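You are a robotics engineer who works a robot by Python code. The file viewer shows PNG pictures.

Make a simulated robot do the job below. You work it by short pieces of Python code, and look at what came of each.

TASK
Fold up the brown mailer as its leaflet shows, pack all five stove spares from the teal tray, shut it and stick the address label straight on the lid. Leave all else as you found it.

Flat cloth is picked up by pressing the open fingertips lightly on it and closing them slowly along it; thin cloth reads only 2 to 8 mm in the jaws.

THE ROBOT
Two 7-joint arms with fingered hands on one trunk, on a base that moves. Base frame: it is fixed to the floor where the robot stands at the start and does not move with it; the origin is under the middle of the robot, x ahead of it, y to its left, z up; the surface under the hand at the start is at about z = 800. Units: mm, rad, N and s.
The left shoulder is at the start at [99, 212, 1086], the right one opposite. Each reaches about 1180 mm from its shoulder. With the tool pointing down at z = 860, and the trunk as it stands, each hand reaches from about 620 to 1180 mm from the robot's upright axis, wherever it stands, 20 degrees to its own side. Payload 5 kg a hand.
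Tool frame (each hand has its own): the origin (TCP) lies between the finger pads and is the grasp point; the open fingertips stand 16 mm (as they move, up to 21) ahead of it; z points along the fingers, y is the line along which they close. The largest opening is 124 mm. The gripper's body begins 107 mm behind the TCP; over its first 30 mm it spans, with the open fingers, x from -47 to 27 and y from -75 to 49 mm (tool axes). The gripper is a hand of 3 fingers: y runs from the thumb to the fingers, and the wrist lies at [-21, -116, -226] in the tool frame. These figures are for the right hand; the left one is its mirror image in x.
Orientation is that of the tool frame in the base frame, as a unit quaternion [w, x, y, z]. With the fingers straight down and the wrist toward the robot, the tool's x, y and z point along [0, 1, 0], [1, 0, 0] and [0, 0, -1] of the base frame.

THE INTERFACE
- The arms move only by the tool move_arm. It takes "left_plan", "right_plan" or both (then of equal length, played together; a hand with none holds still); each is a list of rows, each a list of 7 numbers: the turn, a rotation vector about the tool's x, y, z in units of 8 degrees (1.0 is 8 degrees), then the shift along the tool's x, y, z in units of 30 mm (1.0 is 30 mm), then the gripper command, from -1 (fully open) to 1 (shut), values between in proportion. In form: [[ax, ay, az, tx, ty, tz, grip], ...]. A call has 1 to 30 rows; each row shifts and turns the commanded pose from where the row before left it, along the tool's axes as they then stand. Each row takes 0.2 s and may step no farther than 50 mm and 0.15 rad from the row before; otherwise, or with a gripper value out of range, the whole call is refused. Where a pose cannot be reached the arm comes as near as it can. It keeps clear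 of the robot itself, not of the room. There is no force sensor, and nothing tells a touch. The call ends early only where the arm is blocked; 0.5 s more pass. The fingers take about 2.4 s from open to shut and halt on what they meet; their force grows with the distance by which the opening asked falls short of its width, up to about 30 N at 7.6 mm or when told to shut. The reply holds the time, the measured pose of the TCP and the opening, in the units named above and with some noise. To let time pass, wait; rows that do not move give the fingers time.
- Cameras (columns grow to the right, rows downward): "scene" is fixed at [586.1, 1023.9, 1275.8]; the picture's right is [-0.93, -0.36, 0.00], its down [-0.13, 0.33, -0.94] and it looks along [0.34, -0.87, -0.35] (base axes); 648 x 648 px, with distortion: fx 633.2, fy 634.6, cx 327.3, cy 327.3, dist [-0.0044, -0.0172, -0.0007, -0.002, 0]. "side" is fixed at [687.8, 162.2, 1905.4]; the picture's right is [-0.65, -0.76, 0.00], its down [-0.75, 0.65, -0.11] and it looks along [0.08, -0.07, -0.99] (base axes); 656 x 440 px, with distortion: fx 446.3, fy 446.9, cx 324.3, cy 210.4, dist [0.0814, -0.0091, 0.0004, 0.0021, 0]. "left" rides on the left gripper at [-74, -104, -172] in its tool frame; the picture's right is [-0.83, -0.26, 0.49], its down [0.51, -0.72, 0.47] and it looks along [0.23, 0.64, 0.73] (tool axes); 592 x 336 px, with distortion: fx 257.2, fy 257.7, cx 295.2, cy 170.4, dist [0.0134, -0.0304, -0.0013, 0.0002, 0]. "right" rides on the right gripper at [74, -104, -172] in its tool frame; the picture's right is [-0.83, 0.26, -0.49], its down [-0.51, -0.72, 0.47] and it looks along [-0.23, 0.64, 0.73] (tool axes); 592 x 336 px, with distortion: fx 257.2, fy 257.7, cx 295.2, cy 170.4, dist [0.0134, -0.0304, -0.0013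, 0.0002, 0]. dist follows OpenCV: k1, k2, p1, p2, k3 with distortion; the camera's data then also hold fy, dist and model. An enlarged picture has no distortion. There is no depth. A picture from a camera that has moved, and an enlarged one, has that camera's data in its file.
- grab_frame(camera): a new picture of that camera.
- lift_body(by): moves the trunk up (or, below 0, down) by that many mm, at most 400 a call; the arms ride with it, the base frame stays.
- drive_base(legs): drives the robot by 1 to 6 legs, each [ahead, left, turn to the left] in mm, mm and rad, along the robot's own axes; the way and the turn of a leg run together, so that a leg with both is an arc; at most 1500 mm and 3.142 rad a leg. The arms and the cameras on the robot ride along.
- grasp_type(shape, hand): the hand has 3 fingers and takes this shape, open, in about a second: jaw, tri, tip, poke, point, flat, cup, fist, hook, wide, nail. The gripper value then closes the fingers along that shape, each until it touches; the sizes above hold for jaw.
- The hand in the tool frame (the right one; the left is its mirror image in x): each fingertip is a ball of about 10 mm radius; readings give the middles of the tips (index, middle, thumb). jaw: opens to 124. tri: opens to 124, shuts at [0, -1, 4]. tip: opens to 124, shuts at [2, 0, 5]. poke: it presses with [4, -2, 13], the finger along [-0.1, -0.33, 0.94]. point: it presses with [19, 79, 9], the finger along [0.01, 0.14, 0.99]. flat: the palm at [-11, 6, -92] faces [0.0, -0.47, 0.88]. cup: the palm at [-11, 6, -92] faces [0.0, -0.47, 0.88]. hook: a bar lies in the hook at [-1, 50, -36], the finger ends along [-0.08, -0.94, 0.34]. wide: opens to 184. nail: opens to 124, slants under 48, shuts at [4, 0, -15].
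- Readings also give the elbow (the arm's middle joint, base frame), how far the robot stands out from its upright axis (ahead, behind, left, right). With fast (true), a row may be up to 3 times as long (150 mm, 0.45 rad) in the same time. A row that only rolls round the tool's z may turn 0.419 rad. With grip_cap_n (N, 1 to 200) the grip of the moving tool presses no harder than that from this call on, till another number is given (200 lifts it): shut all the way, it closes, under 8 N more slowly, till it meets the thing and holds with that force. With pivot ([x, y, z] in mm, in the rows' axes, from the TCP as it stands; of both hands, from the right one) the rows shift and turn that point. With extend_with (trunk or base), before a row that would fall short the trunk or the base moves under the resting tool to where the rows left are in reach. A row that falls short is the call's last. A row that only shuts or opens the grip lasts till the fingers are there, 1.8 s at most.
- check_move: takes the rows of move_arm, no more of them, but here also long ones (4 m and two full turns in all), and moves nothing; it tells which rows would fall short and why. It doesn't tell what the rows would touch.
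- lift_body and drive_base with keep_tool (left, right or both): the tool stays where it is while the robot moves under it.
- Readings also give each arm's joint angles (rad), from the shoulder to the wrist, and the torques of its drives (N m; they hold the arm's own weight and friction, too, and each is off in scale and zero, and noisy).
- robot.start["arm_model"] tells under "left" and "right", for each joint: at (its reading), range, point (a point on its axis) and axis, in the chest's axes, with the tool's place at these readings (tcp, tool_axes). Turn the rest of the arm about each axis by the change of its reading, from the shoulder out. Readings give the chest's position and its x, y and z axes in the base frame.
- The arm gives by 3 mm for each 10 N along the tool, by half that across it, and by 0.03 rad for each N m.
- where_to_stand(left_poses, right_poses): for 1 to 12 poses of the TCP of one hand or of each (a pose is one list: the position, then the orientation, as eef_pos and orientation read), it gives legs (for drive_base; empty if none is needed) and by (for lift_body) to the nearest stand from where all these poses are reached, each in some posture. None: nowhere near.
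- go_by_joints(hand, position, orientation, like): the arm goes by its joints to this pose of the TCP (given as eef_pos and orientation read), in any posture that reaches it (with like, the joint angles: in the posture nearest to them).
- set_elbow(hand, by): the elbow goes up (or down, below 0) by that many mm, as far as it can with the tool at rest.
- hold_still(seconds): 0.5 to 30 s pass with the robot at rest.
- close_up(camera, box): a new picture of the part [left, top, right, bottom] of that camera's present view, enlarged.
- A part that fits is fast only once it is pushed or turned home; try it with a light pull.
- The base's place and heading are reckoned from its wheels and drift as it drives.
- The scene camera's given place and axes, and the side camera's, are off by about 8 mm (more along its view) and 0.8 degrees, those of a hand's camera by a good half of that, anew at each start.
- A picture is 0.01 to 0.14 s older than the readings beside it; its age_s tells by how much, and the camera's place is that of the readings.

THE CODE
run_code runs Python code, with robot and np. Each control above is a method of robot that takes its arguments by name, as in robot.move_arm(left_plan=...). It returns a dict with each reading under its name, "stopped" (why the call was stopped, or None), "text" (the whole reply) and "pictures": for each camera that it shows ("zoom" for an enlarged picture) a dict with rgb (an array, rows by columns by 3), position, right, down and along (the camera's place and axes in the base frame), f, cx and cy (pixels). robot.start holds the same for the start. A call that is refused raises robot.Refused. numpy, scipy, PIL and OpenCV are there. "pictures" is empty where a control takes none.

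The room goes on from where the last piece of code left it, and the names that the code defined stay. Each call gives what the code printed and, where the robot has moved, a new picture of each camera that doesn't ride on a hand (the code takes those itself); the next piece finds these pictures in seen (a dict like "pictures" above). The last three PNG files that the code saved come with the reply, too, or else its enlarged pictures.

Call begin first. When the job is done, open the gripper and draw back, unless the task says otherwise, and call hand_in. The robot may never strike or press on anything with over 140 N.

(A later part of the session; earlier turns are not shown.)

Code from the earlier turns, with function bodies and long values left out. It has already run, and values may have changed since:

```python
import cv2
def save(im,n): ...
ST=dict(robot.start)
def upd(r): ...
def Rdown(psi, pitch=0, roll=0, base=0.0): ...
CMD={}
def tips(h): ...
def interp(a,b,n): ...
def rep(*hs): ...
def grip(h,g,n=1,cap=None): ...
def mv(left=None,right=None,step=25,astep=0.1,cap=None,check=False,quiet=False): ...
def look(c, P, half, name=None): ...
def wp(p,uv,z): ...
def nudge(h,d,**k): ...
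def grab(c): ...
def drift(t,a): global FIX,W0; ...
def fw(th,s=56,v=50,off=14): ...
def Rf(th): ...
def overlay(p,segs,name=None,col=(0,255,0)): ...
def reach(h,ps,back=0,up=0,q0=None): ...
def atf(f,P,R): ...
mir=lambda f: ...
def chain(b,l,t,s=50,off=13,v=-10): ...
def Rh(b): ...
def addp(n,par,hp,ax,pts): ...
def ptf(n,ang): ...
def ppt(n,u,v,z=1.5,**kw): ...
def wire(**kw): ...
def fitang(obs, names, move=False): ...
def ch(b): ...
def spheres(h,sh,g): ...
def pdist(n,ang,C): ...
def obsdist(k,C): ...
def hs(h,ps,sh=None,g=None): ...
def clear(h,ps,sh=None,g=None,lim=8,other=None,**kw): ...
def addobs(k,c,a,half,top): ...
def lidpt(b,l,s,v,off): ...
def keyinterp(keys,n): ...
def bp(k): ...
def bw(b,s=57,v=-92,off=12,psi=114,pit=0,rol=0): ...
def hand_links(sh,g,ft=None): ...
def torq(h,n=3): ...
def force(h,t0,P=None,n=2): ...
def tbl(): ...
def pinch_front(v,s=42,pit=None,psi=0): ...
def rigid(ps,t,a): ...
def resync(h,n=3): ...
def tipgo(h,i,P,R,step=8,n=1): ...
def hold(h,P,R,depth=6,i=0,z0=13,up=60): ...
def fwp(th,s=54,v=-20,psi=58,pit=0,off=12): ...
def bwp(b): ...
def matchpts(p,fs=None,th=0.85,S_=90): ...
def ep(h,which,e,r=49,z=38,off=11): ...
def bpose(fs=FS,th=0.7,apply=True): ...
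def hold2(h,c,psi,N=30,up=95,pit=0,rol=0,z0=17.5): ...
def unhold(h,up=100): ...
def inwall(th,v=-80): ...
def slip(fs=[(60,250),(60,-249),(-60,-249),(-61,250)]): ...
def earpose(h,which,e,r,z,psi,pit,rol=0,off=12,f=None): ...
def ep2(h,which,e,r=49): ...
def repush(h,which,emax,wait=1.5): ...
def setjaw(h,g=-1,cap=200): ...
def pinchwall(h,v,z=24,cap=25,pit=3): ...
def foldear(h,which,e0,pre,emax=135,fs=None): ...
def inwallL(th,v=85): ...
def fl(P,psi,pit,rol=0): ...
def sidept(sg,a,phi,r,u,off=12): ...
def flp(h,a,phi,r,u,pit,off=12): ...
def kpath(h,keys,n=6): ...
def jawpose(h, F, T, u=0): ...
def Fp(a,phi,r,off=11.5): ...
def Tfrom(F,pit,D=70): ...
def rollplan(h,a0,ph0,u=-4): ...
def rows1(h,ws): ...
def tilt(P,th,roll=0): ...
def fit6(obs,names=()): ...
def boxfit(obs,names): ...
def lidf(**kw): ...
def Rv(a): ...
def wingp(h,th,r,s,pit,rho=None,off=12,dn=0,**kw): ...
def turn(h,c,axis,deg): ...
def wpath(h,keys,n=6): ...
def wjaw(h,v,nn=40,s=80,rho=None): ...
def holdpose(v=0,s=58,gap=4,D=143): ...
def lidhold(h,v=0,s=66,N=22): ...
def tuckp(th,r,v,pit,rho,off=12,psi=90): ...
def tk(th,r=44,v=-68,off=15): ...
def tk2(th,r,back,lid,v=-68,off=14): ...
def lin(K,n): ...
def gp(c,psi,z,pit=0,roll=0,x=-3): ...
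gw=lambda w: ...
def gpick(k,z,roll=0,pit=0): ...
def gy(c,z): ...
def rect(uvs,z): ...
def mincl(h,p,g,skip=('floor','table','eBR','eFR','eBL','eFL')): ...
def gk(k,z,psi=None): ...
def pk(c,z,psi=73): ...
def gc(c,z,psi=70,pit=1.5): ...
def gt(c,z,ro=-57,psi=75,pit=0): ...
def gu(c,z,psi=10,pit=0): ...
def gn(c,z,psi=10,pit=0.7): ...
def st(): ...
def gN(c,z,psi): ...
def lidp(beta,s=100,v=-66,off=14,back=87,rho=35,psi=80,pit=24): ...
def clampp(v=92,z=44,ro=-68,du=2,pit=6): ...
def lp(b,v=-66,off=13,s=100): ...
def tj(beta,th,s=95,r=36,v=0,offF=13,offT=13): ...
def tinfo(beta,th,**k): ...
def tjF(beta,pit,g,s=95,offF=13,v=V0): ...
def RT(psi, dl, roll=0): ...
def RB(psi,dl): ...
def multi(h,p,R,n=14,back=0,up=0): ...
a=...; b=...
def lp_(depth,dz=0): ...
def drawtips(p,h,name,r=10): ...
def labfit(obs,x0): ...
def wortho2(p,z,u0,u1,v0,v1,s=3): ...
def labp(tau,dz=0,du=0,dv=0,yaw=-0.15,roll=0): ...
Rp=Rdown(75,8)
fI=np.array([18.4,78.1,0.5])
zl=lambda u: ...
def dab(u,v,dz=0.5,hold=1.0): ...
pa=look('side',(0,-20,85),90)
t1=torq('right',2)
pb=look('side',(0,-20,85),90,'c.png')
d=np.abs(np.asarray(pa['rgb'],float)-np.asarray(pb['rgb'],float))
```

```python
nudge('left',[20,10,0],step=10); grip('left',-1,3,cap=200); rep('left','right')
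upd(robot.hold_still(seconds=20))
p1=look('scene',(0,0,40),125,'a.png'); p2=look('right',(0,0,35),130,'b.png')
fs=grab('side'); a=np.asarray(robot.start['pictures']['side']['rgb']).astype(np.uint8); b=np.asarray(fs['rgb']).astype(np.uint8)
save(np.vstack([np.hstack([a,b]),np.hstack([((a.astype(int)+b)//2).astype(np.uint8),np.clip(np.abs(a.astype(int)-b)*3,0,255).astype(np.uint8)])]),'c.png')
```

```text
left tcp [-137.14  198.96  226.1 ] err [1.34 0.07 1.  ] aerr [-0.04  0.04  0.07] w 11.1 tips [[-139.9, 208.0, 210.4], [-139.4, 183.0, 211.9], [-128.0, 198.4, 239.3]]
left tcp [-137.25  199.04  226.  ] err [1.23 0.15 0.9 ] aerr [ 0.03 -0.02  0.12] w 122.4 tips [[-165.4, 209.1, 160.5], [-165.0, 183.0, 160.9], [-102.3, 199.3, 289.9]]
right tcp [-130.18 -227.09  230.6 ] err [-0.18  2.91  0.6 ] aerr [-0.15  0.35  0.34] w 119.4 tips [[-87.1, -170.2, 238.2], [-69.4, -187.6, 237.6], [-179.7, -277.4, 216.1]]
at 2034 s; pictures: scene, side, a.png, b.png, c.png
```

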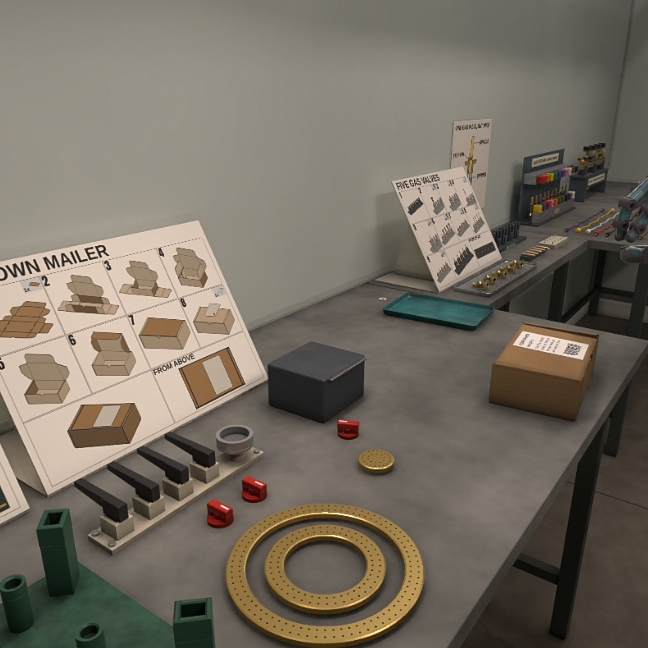

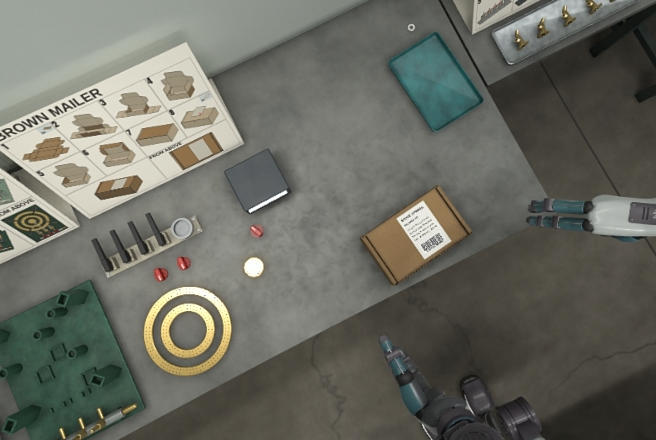

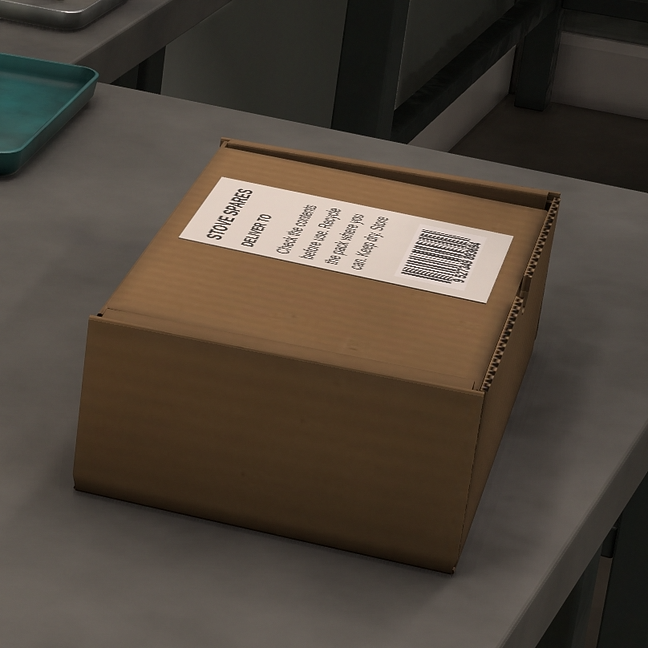

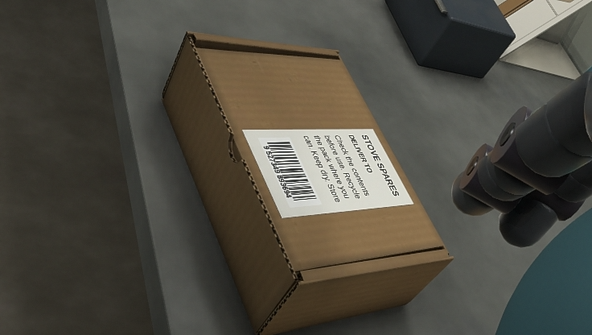

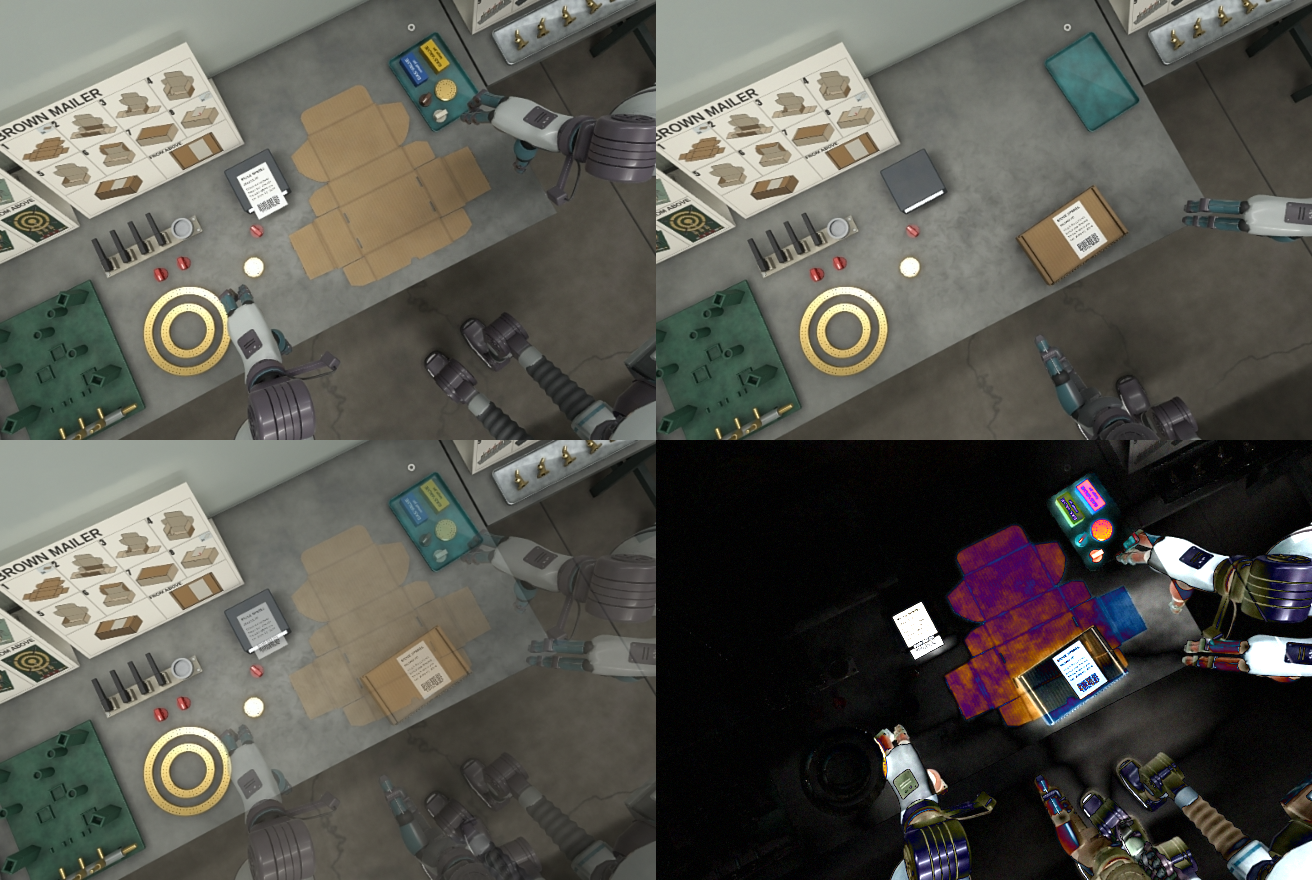

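```python
crop=cv2.resize(a[120:300,280:500],None,fx=4,fy=4,interpolation=cv2.INTER_CUBIC); save(crop,'a.png')
print([wp(fs,uv,2).round() for uv in [(344,216),(357,238),(418,180),(429,201),(384,206)]])
print('edge',wp(fs,(380,302),0).round(),wp(fs,(480,251),0).round())
def pushp(u,v=-2.6,z=28):
    R=Rdown(90+6.4,0,-25); return (np.array([u,v,z])-R@[-8,0,3.5],R)
for u in (-100,-80,0):
    P=pushp(u); print(u,(P[0]+np.array(ST['right_fingertips'])@P[1].T).round(1).tolist(),reach('right',[P])[0])
print(clear('right',pushp(-85),'jaw',-1,lim=30,other=hs('left',CMD['left'],'jaw',-1)))
```

```text
[array([133., 106.,   2.]), array([ 70., 110.,   2.]), array([103., -98.,   2.]), array([ 45., -90.,   2.]), array([97.,  9.,  2.])]
edge [-89. 153.   0.] [-125. -120.    0.]
-100 [[-123.2, 66.2, 19.8], [-100.6, 68.8, 29.9], [-99.4, -75.0, 25.6]] ['0.44']
-80 [[-103.2, 66.2, 19.8], [-80.6, 68.8, 29.9], [-79.4, -75.0, 25.6]] ['0.49']
0 [[-23.2, 66.2, 19.8], [-0.6, 68.8, 29.9], [0.6, -75.0, 25.6]] ['0.71']
T3-front:6 M3-front:8 T3-tuck:8 M3-tuck:10 I3-table:11 M2-front:14 T3-table:15 M2-tuck:16 T2-front:16
at 2034 s; pictures: a.png
```

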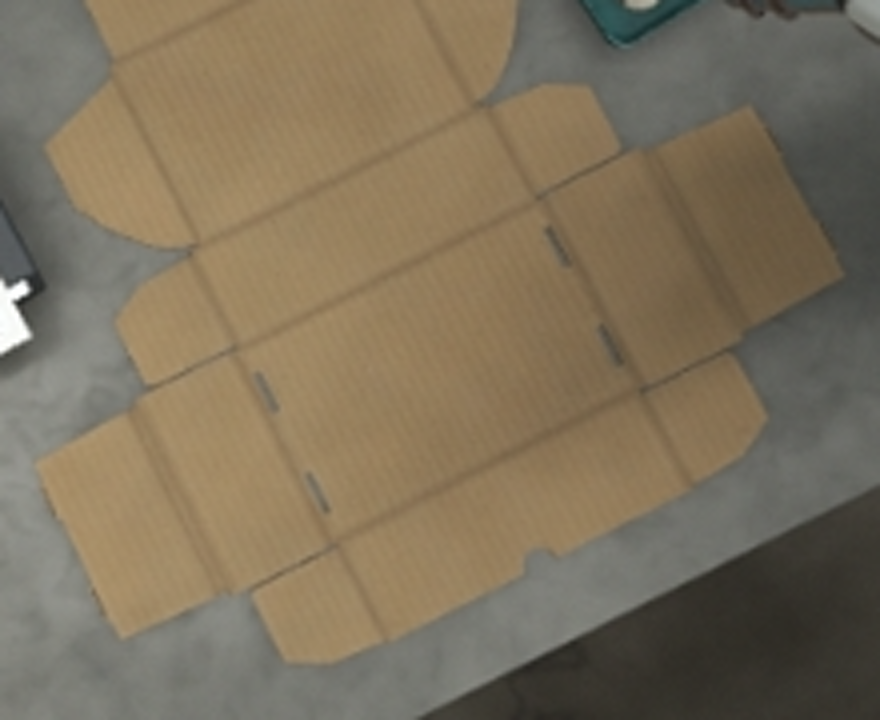

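```python
path=[pushp(-125,-60,170),pushp(-105,z=110),pushp(-100,z=32)]
cur=CMD['right']; dense=[]
for p in path: dense+=interp(cur,p,5); cur=p
print(reach('right',dense)[0]); oL=hs('left',CMD['left'],'jaw',-1); cl=[clear('right',p,'jaw',-1,lim=12,other=oL) for p in dense]; print(cl)
assert not any(cl)
mv(right=path,step=18)
mv(right=pushp(-64,z=32),step=2.5)
p1=look('scene',(0,0,40),125,'a.png'); p3=look('side',(10,0,60),140,'c.png')
```

```text
['0.39', '0.37', '0.36', '0.35', '0.34', '0.35', '0.35', '0.36', '0.37', '0.39', '0.39', '0.40', '0.41', '0.43', '0.44']
['', '', '', '', '', '', '', '', '', '', '', '', '', '', '']
right tcp [-110.36    1.26   32.2 ] err [-1.69  4.84  0.41] aerr [0.36 0.22 0.14] w 119.4 tips [[-125.1, 71.1, 24.7], [-102.4, 73.6, 34.7], [-100.9, -70.1, 29.5]]
right tcp [-74.41   0.3   34.  ] err [-1.73  3.87  2.21] aerr [0.36 0.22 0.14] w 119.4 tips [[-89.1, 70.1, 26.5], [-67.2, 74.4, 35.8], [-66.3, -70.7, 31.1]]
at 2042 s; pictures: scene, side, a.png, c.png
```

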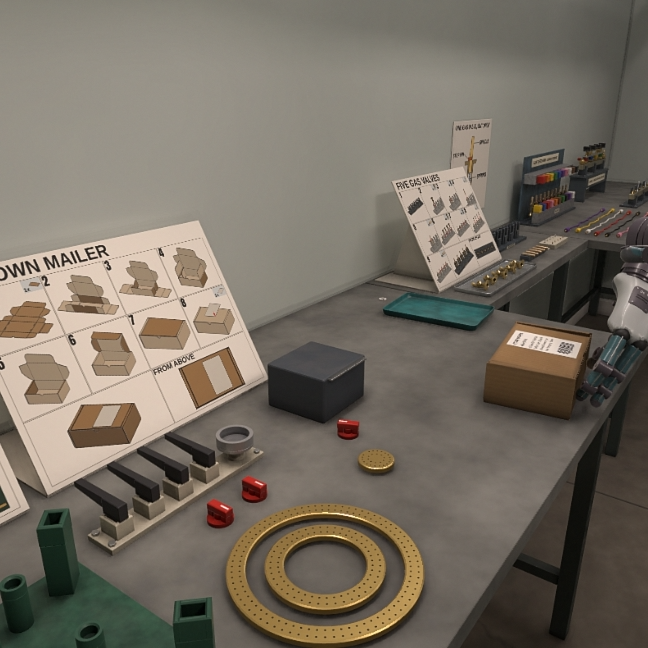

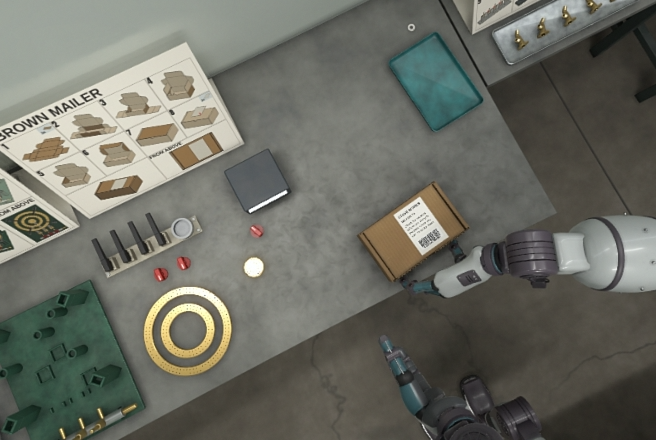

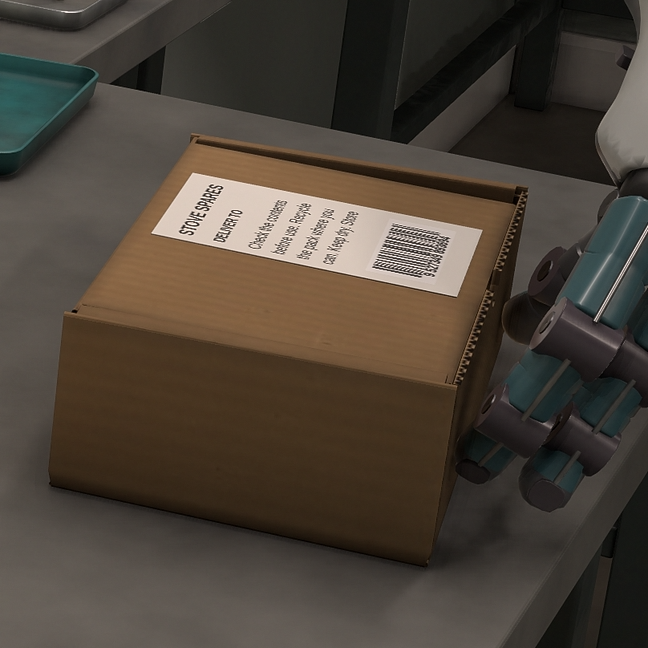

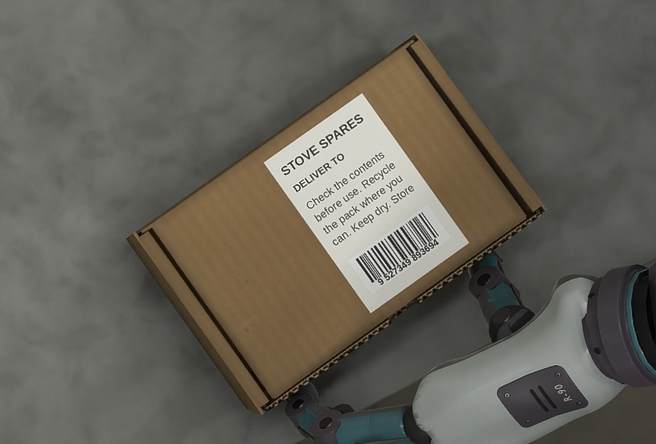

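```python
mv(right=pushp(-3,z=32),step=3)
mv(right=[pushp(-35,z=36),pushp(-70,z=130),pushp(-90,-150,220)],step=12)
upd(robot.hold_still(seconds=20)); rep('left','right')
p1=look('scene',(75,0,40),125,'a.png'); p3=look('side',(75,0,60),130,'c.png'); p2=look('right',(75,0,35),140,'b.png')
```

```text
right tcp [-13.35   1.03  32.3 ] err [-1.67  4.6   0.51] aerr [0.45 0.21 0.27] w 123.2 tips [[-28.2, 70.8, 24.9], [-5.9, 73.4, 34.5], [-4.2, -70.1, 29.8]]
right tcp [-101.35 -146.67  222.  ] err [-2.68  4.3   2.21] aerr [0.38 0.23 0.02] w 118.9 tips [[-115.9, -76.8, 214.6], [-94.2, -73.7, 223.4], [-92.4, -218.5, 219.8]]
left tcp [-137.35  199.03  226.  ] err [1.13 0.14 0.9 ] aerr [ 0.03 -0.02  0.12] w 122.4 tips [[-165.5, 209.1, 160.5], [-165.1, 182.9, 160.9], [-102.4, 199.3, 289.9]]
right tcp [-101.11 -146.24  221.8 ] err [-2.44  4.74  2.01] aerr [0.25 0.21 0.11] w 118.9 tips [[-115.8, -76.4, 214.2], [-94.1, -73.3, 223.0], [-92.0, -218.1, 219.8]]
at 2072 s; pictures: scene, side, a.png, c.png, b.png
```

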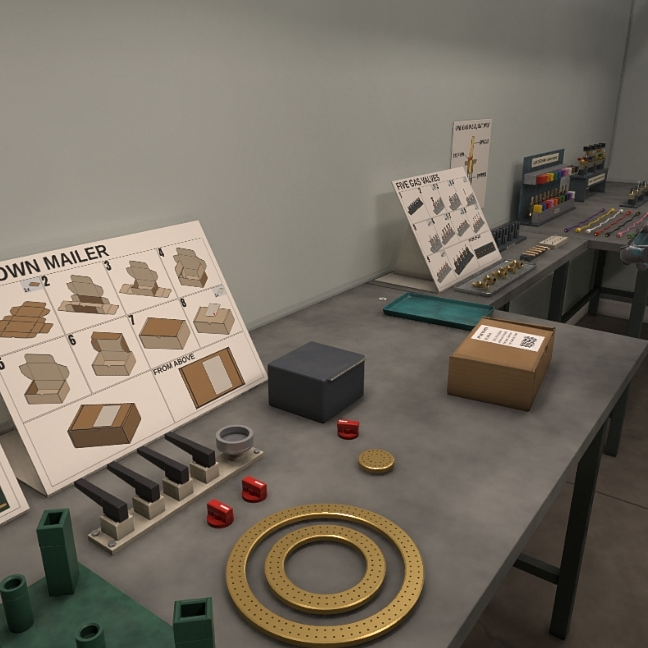

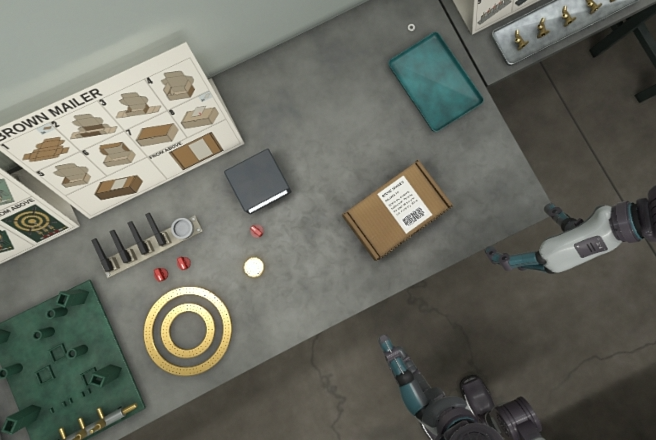

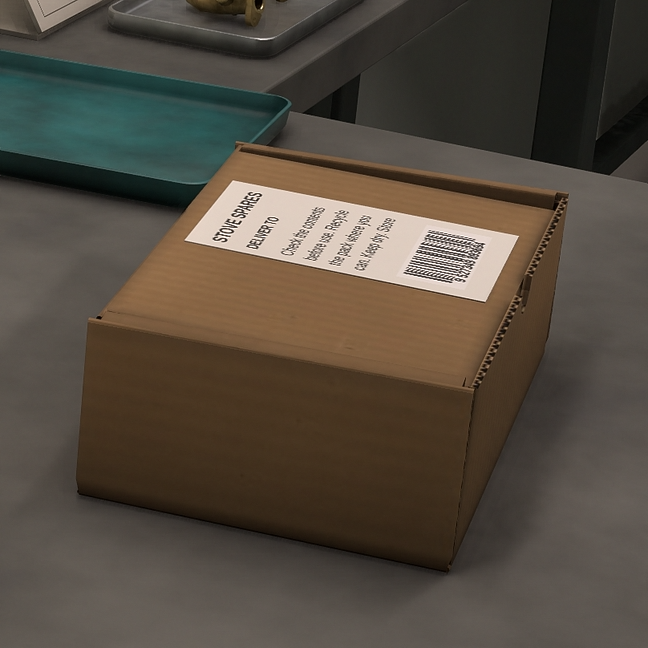

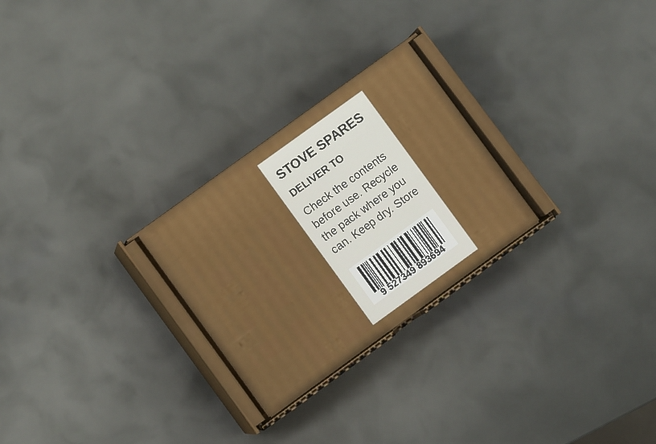

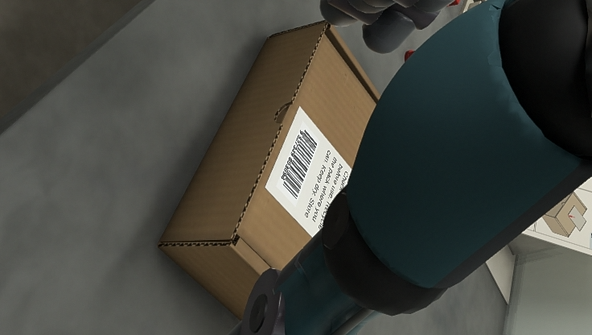

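Request:
hand_in()

```text
Handed in.
```

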